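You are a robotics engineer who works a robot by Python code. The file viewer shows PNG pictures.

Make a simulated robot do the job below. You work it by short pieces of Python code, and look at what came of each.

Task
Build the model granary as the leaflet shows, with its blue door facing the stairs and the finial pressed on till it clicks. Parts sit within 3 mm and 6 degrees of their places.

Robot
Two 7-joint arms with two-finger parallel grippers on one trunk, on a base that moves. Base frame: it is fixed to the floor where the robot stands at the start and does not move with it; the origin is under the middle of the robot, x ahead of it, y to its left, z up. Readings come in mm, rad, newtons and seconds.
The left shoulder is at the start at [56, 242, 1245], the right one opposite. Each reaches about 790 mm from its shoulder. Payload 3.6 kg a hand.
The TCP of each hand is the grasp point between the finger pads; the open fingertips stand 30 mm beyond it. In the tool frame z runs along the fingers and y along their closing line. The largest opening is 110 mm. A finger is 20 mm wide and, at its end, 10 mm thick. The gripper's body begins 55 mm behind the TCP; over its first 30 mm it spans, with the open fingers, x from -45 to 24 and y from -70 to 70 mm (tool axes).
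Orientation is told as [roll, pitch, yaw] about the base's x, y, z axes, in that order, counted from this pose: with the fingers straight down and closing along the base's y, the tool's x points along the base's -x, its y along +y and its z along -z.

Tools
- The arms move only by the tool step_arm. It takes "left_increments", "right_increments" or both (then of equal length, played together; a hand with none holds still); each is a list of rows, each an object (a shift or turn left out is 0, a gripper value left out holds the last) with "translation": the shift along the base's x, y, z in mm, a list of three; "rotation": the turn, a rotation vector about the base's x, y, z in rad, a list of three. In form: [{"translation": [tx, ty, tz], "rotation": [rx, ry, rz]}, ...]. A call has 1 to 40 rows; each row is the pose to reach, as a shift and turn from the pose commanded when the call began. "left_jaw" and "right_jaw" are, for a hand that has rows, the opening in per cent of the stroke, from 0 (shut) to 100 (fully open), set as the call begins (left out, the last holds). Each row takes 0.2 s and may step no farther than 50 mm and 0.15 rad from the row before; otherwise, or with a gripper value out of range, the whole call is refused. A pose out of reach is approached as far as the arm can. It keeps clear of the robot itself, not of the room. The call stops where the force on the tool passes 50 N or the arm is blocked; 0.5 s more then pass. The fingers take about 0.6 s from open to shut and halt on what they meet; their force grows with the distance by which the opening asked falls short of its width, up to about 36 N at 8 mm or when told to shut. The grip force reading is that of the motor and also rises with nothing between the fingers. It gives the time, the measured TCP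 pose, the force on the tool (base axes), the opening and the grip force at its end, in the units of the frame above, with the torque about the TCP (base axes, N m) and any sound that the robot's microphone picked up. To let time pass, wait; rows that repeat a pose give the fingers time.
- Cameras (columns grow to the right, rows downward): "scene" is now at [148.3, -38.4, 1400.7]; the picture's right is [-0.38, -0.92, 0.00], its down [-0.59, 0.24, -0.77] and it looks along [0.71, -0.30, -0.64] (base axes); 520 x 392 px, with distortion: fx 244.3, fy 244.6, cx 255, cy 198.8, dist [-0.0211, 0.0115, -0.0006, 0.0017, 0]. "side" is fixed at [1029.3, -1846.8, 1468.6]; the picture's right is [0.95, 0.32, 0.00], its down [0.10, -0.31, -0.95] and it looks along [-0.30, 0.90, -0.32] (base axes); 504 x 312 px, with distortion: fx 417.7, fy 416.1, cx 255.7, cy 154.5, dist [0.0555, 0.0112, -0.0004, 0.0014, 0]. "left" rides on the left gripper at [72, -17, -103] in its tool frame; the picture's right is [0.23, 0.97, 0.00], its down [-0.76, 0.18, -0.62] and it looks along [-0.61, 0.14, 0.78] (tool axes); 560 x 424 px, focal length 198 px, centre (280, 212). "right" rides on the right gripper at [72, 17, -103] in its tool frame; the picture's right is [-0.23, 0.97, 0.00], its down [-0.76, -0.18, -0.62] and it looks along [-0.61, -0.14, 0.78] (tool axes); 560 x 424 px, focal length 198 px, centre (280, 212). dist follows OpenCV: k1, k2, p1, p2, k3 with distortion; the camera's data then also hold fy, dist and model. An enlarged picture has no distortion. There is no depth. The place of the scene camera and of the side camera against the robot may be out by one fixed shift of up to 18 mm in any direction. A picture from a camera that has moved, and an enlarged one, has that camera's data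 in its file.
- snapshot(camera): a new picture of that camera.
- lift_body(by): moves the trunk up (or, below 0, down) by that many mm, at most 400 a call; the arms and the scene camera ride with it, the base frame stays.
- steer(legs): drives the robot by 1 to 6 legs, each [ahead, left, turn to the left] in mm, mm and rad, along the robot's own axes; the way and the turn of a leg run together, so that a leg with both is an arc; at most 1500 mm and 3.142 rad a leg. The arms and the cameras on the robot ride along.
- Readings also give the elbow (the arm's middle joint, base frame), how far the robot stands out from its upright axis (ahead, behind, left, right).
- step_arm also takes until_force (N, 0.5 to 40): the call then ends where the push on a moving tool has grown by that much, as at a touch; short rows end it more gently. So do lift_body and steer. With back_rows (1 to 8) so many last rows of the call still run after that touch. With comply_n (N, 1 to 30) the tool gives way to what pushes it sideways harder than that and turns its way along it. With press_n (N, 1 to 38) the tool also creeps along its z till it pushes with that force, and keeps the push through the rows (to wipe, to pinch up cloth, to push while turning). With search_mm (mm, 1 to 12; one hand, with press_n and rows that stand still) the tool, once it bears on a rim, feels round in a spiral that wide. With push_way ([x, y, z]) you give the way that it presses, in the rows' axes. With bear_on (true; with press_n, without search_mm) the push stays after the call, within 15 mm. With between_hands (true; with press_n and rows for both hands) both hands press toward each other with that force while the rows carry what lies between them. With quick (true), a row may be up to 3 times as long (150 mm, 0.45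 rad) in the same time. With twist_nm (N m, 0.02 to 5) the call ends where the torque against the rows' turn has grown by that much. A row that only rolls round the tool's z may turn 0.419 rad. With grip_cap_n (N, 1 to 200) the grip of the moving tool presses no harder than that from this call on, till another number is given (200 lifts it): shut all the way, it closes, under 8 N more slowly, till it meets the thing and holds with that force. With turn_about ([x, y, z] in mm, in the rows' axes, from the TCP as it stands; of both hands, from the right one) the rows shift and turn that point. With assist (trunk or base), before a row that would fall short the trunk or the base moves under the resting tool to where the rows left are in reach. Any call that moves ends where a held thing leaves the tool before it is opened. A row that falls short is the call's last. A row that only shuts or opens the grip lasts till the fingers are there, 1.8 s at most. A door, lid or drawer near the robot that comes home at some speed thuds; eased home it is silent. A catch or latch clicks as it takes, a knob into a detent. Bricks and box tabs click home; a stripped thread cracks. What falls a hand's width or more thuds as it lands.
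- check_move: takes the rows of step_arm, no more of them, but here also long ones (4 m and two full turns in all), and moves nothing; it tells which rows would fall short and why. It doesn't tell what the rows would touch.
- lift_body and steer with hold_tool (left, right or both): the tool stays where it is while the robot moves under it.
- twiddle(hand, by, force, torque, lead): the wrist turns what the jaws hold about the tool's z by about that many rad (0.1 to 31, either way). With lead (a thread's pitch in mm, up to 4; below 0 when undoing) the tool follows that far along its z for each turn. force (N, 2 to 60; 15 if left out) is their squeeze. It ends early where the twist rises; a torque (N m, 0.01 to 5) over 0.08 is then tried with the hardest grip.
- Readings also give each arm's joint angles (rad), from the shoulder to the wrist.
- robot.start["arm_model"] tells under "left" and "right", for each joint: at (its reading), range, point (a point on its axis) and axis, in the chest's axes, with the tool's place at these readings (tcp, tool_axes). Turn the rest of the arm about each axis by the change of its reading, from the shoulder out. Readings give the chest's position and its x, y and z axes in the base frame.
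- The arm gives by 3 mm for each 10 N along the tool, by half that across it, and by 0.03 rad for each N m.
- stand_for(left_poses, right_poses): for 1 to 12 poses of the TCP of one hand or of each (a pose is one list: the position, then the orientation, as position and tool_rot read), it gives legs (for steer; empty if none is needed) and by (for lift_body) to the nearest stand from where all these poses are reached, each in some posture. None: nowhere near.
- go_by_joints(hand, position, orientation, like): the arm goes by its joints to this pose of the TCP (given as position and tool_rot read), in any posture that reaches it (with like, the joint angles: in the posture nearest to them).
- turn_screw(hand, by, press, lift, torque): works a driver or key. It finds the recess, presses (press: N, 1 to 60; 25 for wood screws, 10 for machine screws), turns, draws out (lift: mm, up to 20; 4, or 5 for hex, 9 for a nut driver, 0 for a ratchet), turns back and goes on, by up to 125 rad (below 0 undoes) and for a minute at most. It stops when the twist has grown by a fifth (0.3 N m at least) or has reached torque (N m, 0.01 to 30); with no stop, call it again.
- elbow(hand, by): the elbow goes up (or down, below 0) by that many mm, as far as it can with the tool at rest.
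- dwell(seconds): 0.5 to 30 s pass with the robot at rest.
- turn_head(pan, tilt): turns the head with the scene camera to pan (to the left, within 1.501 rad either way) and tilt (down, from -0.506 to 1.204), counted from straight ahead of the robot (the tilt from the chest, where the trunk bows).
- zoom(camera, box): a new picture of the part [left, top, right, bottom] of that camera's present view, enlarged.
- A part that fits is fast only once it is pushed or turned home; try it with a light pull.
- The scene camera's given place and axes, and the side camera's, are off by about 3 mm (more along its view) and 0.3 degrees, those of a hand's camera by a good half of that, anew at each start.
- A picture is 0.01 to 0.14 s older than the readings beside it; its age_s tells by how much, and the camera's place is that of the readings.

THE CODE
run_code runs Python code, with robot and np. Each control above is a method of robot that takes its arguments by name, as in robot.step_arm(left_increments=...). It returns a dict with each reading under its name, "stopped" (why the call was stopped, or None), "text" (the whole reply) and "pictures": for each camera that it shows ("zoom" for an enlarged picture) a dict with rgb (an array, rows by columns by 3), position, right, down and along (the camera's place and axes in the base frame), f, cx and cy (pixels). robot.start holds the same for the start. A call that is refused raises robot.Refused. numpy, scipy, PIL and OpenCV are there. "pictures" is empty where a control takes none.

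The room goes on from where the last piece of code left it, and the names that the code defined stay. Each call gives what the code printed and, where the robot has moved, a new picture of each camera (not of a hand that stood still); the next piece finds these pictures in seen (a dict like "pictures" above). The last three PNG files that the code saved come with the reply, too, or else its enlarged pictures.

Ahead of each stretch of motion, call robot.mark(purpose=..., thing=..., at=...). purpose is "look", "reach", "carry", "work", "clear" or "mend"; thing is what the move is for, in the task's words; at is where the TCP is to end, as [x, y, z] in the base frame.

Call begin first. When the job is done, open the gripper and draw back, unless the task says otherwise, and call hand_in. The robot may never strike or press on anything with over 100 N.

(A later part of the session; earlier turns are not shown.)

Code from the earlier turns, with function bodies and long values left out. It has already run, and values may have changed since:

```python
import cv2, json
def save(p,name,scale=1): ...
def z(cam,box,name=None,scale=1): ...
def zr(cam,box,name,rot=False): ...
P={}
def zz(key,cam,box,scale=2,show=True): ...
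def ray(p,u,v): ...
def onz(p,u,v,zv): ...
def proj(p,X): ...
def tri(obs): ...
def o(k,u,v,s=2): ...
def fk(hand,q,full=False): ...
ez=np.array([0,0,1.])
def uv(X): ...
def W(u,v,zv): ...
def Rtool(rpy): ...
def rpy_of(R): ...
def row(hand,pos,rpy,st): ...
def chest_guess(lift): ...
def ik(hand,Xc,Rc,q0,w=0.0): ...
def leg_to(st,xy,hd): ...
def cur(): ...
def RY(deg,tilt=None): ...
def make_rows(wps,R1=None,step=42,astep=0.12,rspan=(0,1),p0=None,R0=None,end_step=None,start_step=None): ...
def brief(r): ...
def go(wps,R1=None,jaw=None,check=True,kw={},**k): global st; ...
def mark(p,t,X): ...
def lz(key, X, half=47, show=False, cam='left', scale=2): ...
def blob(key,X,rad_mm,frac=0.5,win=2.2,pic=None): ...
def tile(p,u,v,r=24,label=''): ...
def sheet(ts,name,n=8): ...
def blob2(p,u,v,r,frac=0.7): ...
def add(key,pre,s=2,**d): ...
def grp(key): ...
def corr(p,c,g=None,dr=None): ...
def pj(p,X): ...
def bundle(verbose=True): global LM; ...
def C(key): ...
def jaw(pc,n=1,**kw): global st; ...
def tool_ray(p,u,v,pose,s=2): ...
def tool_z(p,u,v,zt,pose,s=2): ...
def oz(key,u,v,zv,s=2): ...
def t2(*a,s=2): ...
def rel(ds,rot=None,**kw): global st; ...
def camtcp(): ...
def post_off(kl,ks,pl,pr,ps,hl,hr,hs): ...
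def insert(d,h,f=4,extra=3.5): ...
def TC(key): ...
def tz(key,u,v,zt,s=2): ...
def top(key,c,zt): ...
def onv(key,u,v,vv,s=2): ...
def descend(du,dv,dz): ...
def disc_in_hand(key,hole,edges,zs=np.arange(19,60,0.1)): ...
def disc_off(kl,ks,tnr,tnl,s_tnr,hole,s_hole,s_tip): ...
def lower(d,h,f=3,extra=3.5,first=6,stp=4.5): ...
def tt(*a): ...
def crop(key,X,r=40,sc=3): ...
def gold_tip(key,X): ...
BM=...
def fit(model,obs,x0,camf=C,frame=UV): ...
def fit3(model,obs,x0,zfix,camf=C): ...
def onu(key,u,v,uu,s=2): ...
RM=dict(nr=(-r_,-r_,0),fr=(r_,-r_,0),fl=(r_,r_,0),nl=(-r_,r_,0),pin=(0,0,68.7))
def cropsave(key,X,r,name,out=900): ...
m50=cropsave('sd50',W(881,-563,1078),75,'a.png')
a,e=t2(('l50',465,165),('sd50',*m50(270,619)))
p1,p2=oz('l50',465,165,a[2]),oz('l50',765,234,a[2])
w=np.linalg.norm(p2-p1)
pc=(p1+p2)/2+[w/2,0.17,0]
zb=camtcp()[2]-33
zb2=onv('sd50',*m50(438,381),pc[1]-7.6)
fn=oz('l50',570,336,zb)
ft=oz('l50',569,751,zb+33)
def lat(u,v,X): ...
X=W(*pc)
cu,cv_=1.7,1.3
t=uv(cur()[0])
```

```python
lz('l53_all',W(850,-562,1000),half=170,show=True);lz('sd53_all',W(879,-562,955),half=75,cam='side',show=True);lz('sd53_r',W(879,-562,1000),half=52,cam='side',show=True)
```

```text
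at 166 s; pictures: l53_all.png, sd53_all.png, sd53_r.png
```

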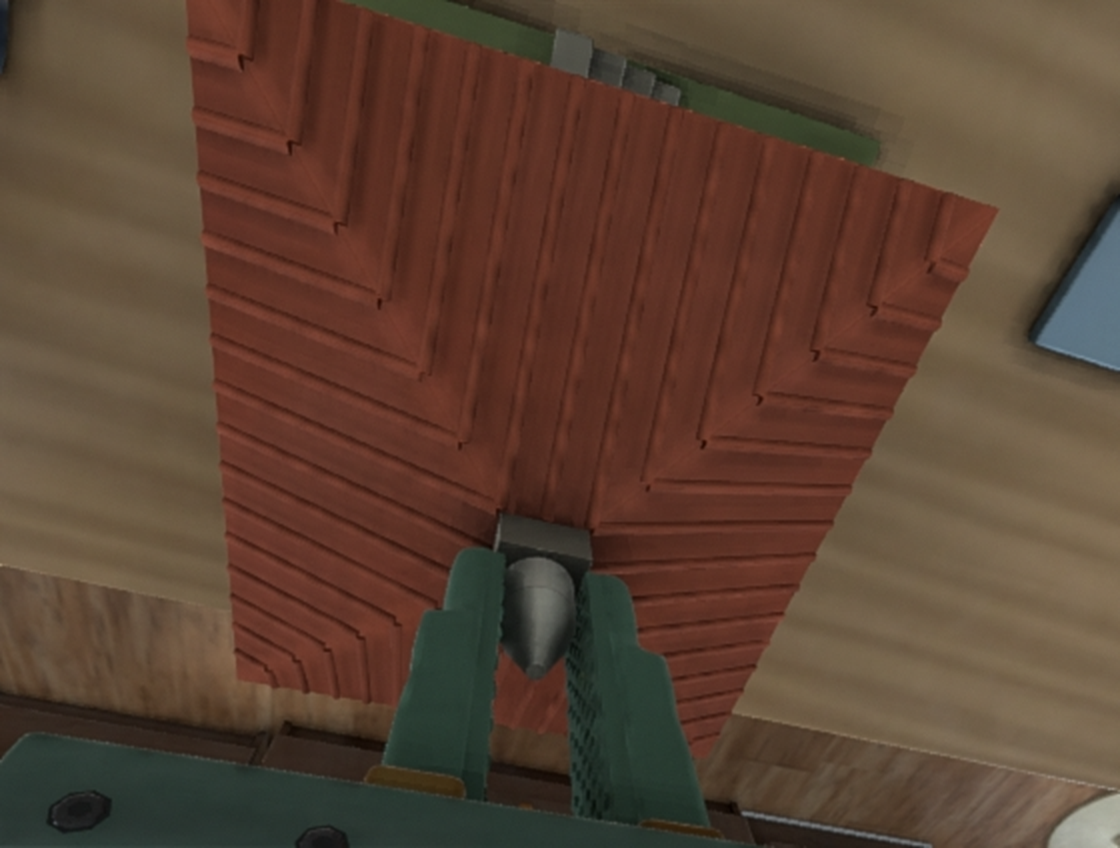

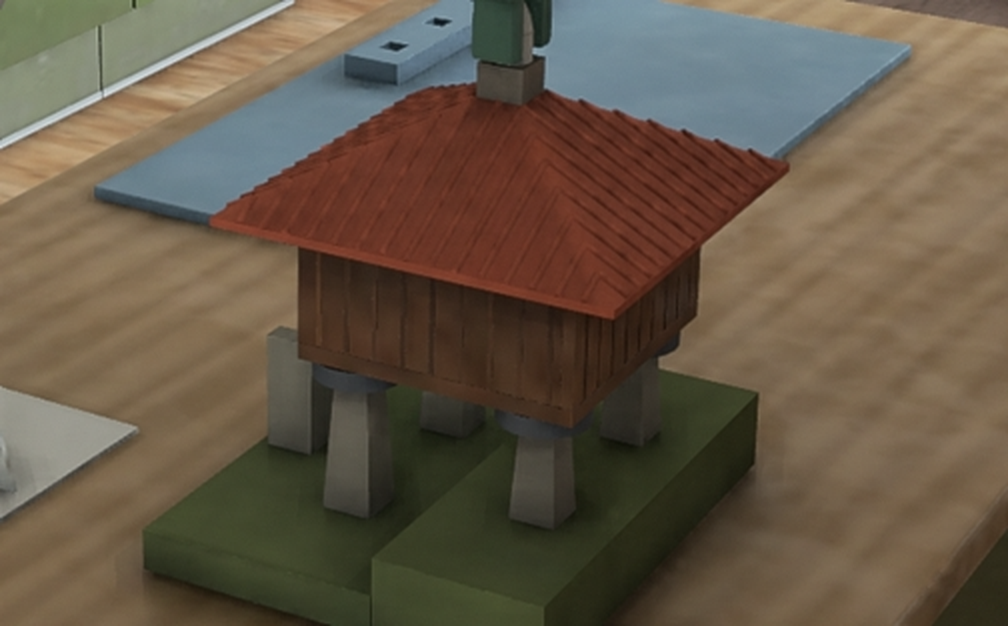

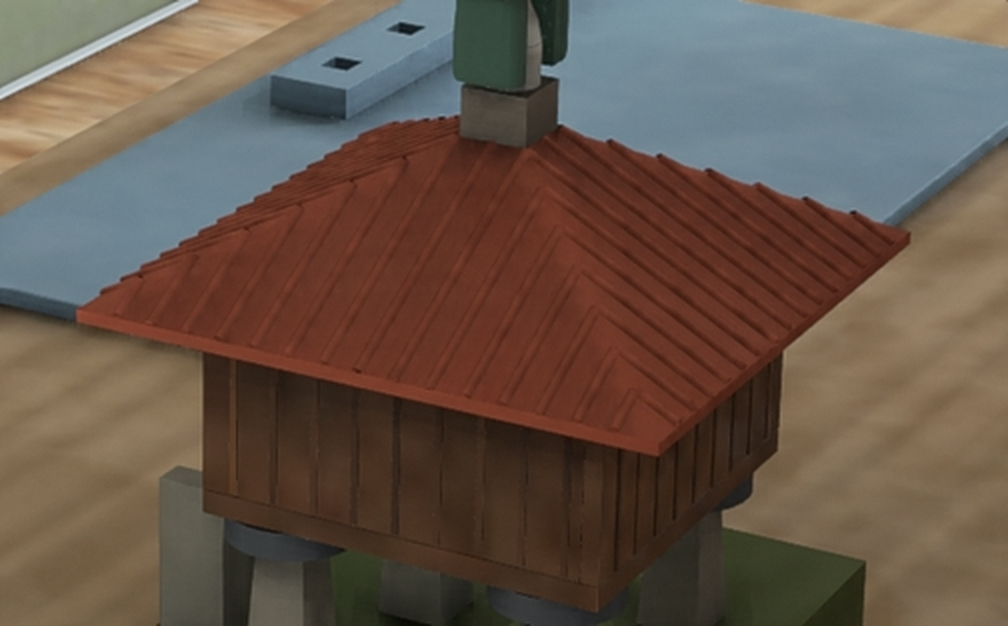

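```python
cen=np.mean([uv(LM[k]) for k in ('hNL','hNR','hFL','hFR')],0);print('centre',cen)
print('base corner: then',oz('l42',965,92,862),oz('l43',996,75,862),oz('side_base',436,134,862),'now',oz('l53_all',878,143,862))
print('base nr, fl by side: then',oz('side_base',141,355,862),oz('side_base',857,196,880),'now',oz('sd53_all',143,530,862),oz('sd53_all',760,395,880))
xr=fit(RM,{'sd53_r':dict(nr=(77,309),fr=(660,443),fl=(910,233)),'l53_all':dict(nl=(998,208),fr=(237,680))},[879,-562,1005,0,0,0])
fit3(BM,{'sd53_r':dict(obnr=(204,512),obfr=(598,613),obfl=(777,448))},[879,-562,1],934.5)
n=np.array([0.89,0.455]);print('roof lateral',(xr[:2]-cen[:2])@n)
```

```text
centre [ 879.68 -562.42  870.95]
base corner: then [ 763.33 -449.98  862.  ] [ 762.33 -450.06  862.  ] [ 764.18 -450.    862.  ] now [ 764.05 -450.37  862.  ]
base nr, fl by side: then [ 767.79 -680.22  862.  ] [ 958.19 -446.89  880.  ] now [ 767.9 -680.5  862. ] [ 959.44 -448.77  880.  ]
fit [ 881.76 -561.28 1004.91   -0.51   -0.      1.01] rms 0.6 max 1.05
fit3 [ 879.98 -560.52    1.  ] rms 1.08
roof lateral 2.376529213265889
at 166 s; pictures: none, as the robot has not moved
```

```python
t=uv(cur()[0]);mark('work','finial',W(t[0]-1.4,t[1]-0.8,t[2]-1))
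rel([(-1.4,-0.8,-0.3),(-1.4,-0.8,-1.2),(-1.4,-0.8,-2.0)])
lz('l54_all',W(850,-562,1000),half=170,show=True);lz('sd54_r',W(879,-562,1000),half=52,cam='side',show=True);lz('sd54',W(881,-563,1075),half=42,cam='side');m54=cropsave('sd54',W(881,-563,1078),75,'a.png')
```

```text
t 166.9 stopped None | uv [ 879.58 -561.95 1098.5 ] rot [0.11 0.06 0.58] F [ 1.02 -0.9   0.6 ] M [ 0.04 -0.07 -0.03] gap 17.1 36.3
   q [ 1.78  0.44 -1.28  0.72  2.21 -2.31  1.62] elbow [ 655.14 -387.69 1220.  ] chest [ 214.78 -547.9  1195.1 ]
    left joints allow a turn about the tool's z of: [4.887, -1.571]
at 168 s; pictures: scene, side, l54_all.png, sd54_r.png, a.png
```

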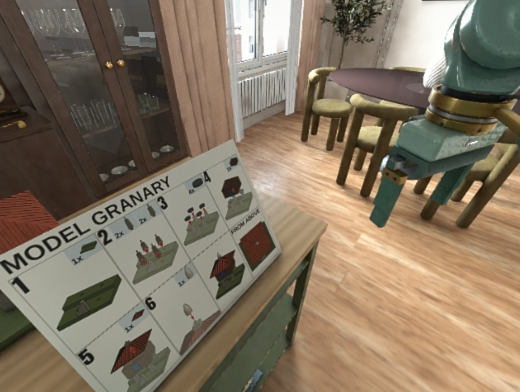

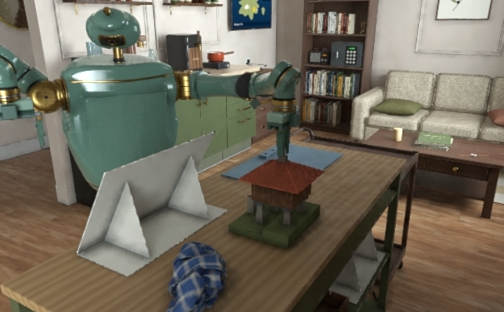

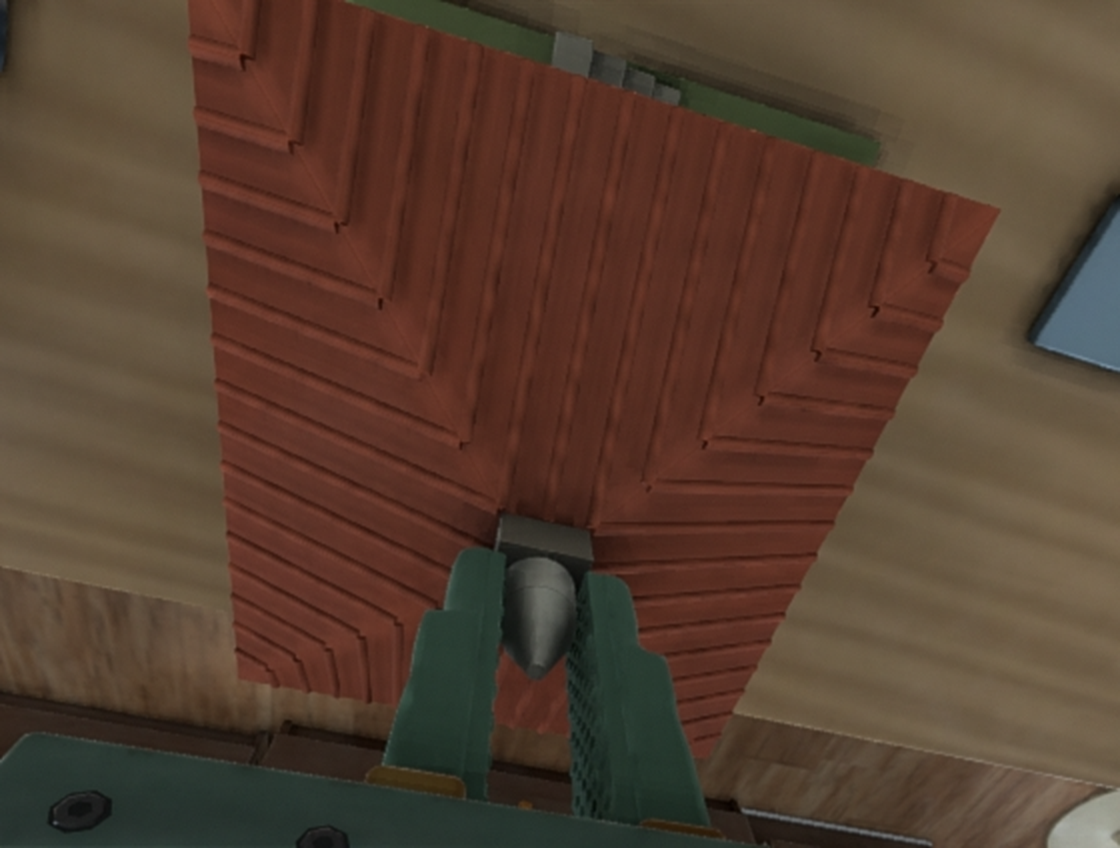

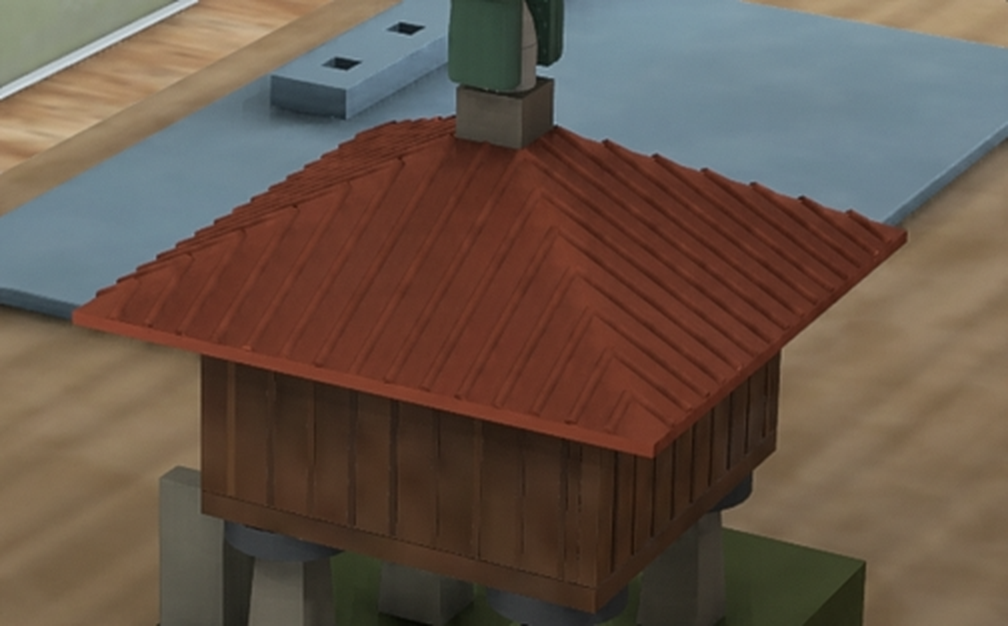

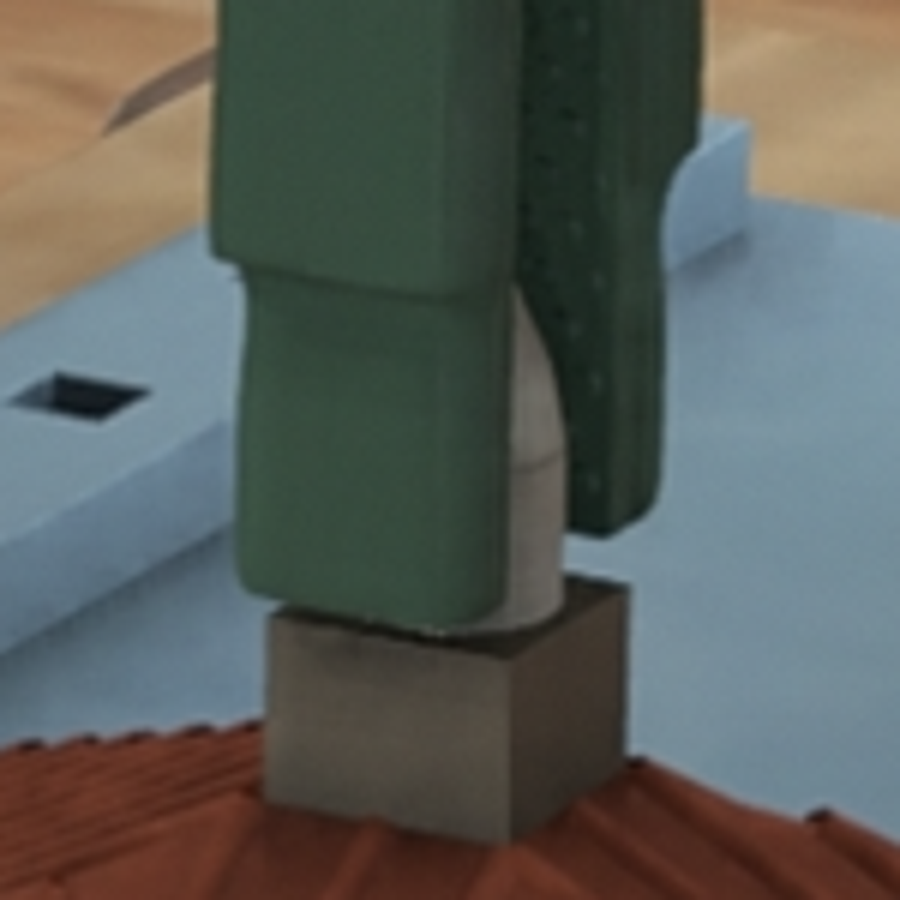

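```python
t=uv(cur()[0]);E=W(700,-340,1120)
mark('clear','finial',E)
jaw(60)
go([W(t[0],t[1],1122),W(t[0]-4,t[1]+6,1143),W(810,-470,1150),E],RY(-15),rspan=(0.25,1),end_step=6,start_step=10)
lz('sd55',W(879,-562,985),half=75,cam='side',show=True);lz('l55',W(860,-562,975),half=110,show=True);lz('sd55_t',W(881,-563,1075),half=42,cam='side',show=True)
```

```text
t 168.9 stopped None | uv [ 878.94 -560.45 1098.2 ] rot [0.23 0.06 0.58] F [-0.99  0.29  0.4 ] M [-0.01  0.03  0.01] gap 65.5 0.0
   q [ 1.78  0.44 -1.28  0.71  2.21 -2.31  1.62] elbow [ 657.32 -390.59 1220.8 ] chest [ 214.62 -547.63 1195.1 ]
    left joints allow a turn about the tool's z of: [4.887, -1.571]
11 rows
t 171.5 stopped None | uv [ 698.96 -343.25 1117.6 ] rot [ -0.34  -0.46 -14.83] F [-0.56 -0.23 -0.4 ] M [ 0.02 -0.02  0.02] gap 65.5 0.0
   q [ 1.9   1.44 -1.39  2.02  2.67 -2.4   1.77] elbow [ 554.19 -108.83 1211.5 ] chest [ 213.19 -545.8  1195.7 ]
    left joints allow a turn about the tool's z of: [5.061, -1.222]
at 172 s; pictures: scene, left, side, sd55.png, l55.png, sd55_t.png
```

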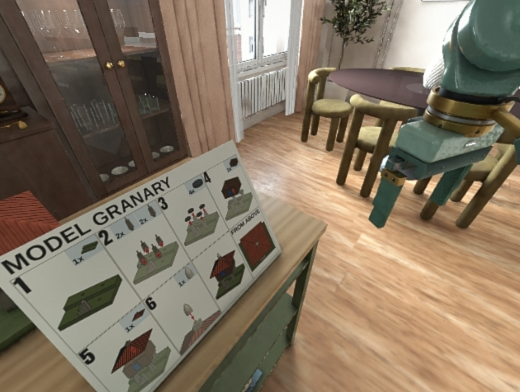

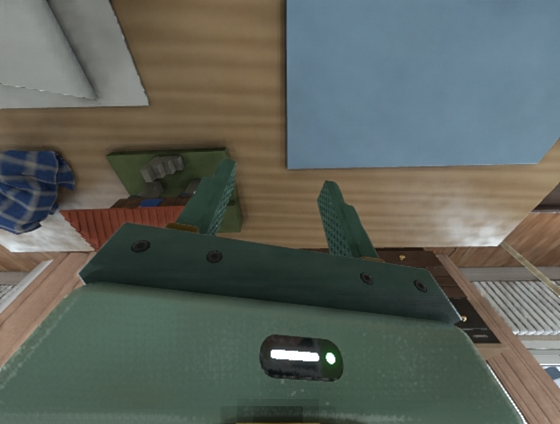

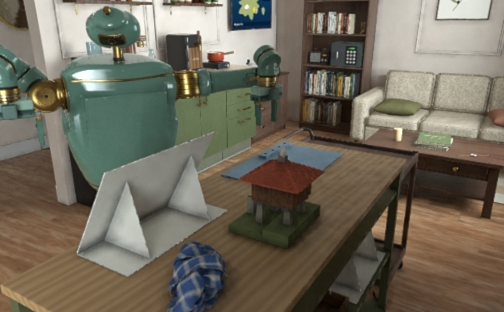

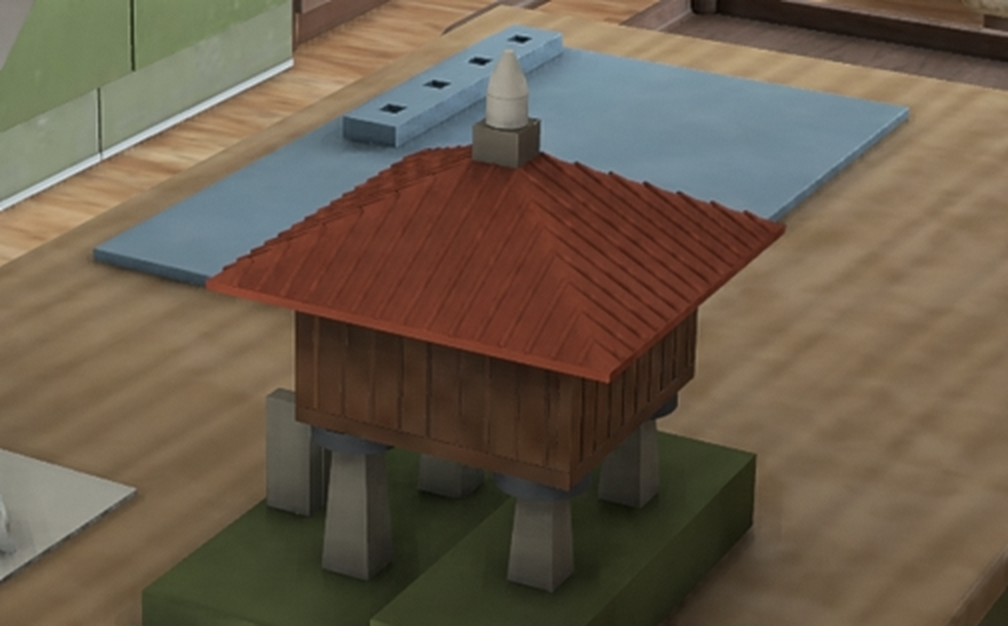

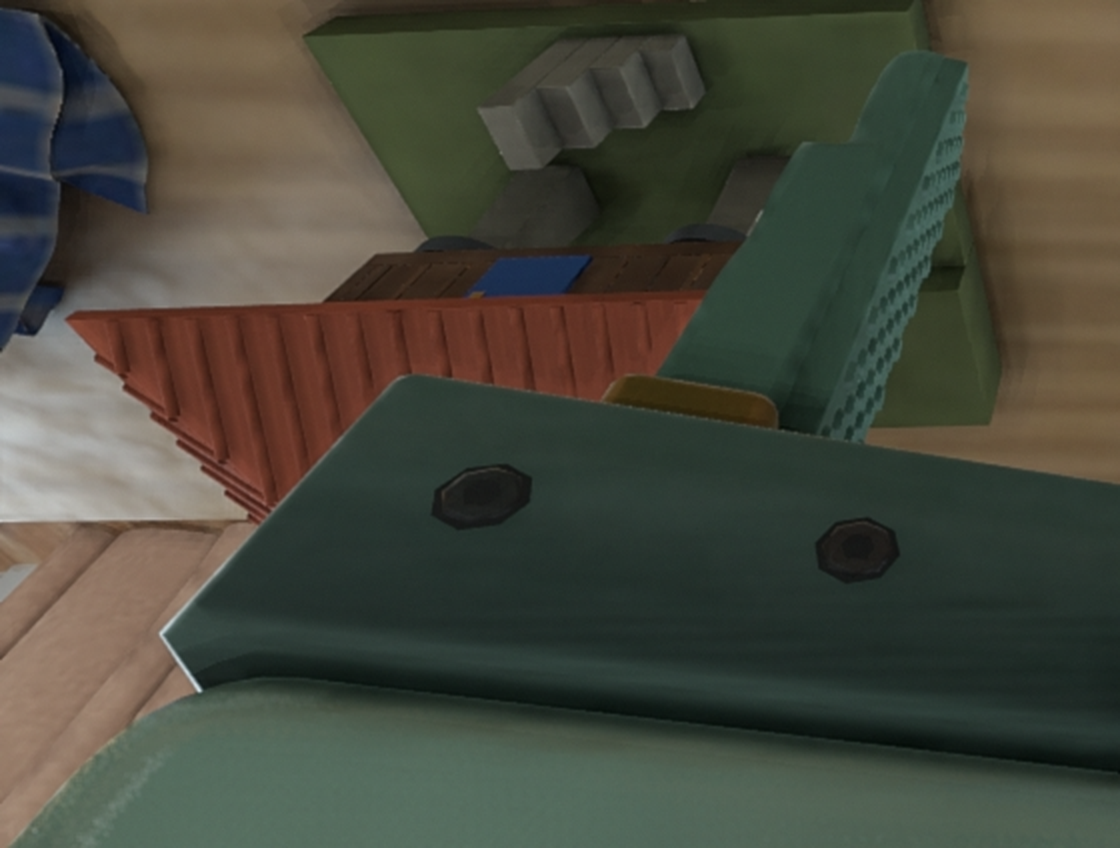

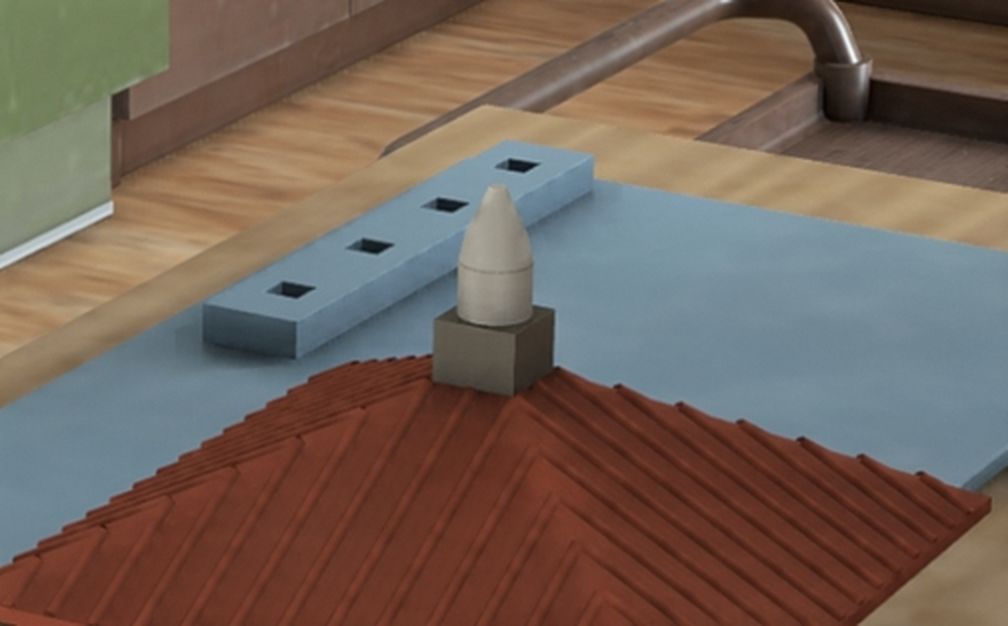

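```python
xr=fit(RM,{'sd55':dict(nr=(207,282),fr=(610,374),fl=(786,226)),'l55':dict(nr=(67,320))},[879,-562,1005,0,0,0])
xb=fit(BM,{'sd55':dict(obnr=(296,421),obfr=(570,490),obfl=(694,376)),'l55':dict(obnr=(377,253))},[879,-562,935,0,0,0])
print('base corner',t2(('l55',304,37),('sd55',141,592)),'centre',cen)
print('finial tip',onv('sd55_t',497,186,xr[1]))
```

```text
fit [ 880.42 -560.24 1004.09   -0.05   -0.04    0.94] rms 0.46 max 0.75
fit [ 879.84 -561.73  935.1     0.53    0.06    0.94] rms 0.61 max 0.99
base corner (array([ 766.51, -678.08,  860.07]), [0.76, 0.76]) centre [ 879.68 -562.42  870.95]
finial tip [ 879.56 -560.24 1096.77]
at 172 s; pictures: none, as the robot has not moved
```

```python
lz('sd56',W(879,-562,1000),half=52,cam='side',show=True);zz('sc56','scene',[0,180,90,275])
def shift(k1,k2,box):
    x0,y0,x1,y1=[int(b/2) for b in box]
    a=cv2.cvtColor(P[k1]['rgb'],cv2.COLOR_RGB2GRAY).astype(np.float32);b=cv2.cvtColor(P[k2]['rgb'],cv2.COLOR_RGB2GRAY).astype(np.float32)
    M=np.array([[1,0,x0],[0,1,y0]],np.float32)
    _,M=cv2.findTransformECC(a[y0:y1,x0:x1],b,M,cv2.MOTION_TRANSLATION,(3,200,1e-6),None,3);return M[:,2]-[x0,y0]
mm=1290/P['sd56']['f']
for nm,bx in dict(roof=(330,200,750,400),body=(190,400,620,540),post=(240,570,345,624),stairs=(150,455,200,620)).items(): print(nm,shift('sd48','sd56',bx)*mm)
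for zv in (1004.5,1005.3): fit3(RM,{'sd56':dict(nr=(72,312),fr=(654,445),fl=(907,233))},[879,-562,1],zv)
print('scene roof',shift('sc46','sc56',(600,300,1000,600)))
```

```text
roof [ 0.3  -0.23]
body [ 0.07 -0.3 ]
post [ 0.03 -0.16]
stairs [-0.24 -0.03]
fit3 [ 879.97 -561.11    0.94] rms 0.29
fit3 [ 880.78 -562.75    0.95] rms 0.39
scene roof [4.79 2.64]
at 172 s; pictures: sd56.png, sc56.png
```

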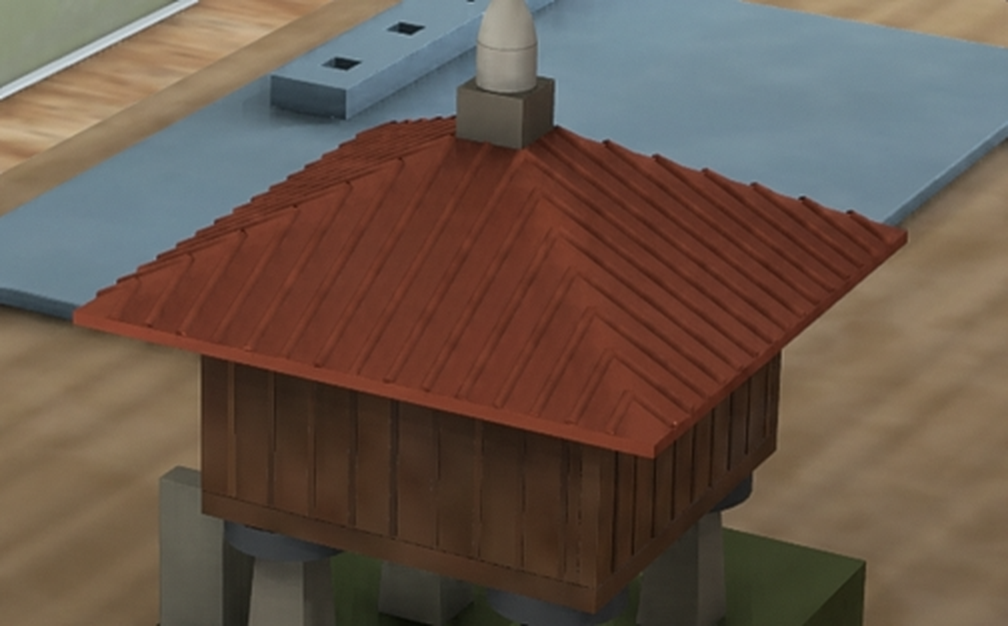

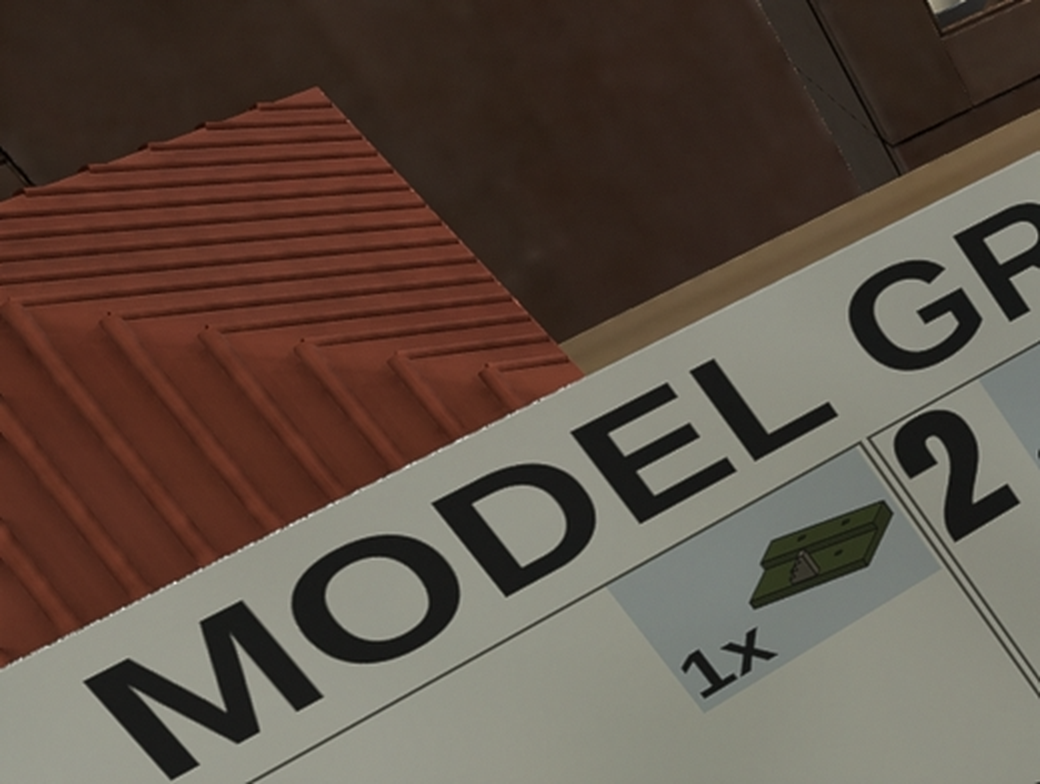

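Request:
hand_in()

```text
Handed in.
```

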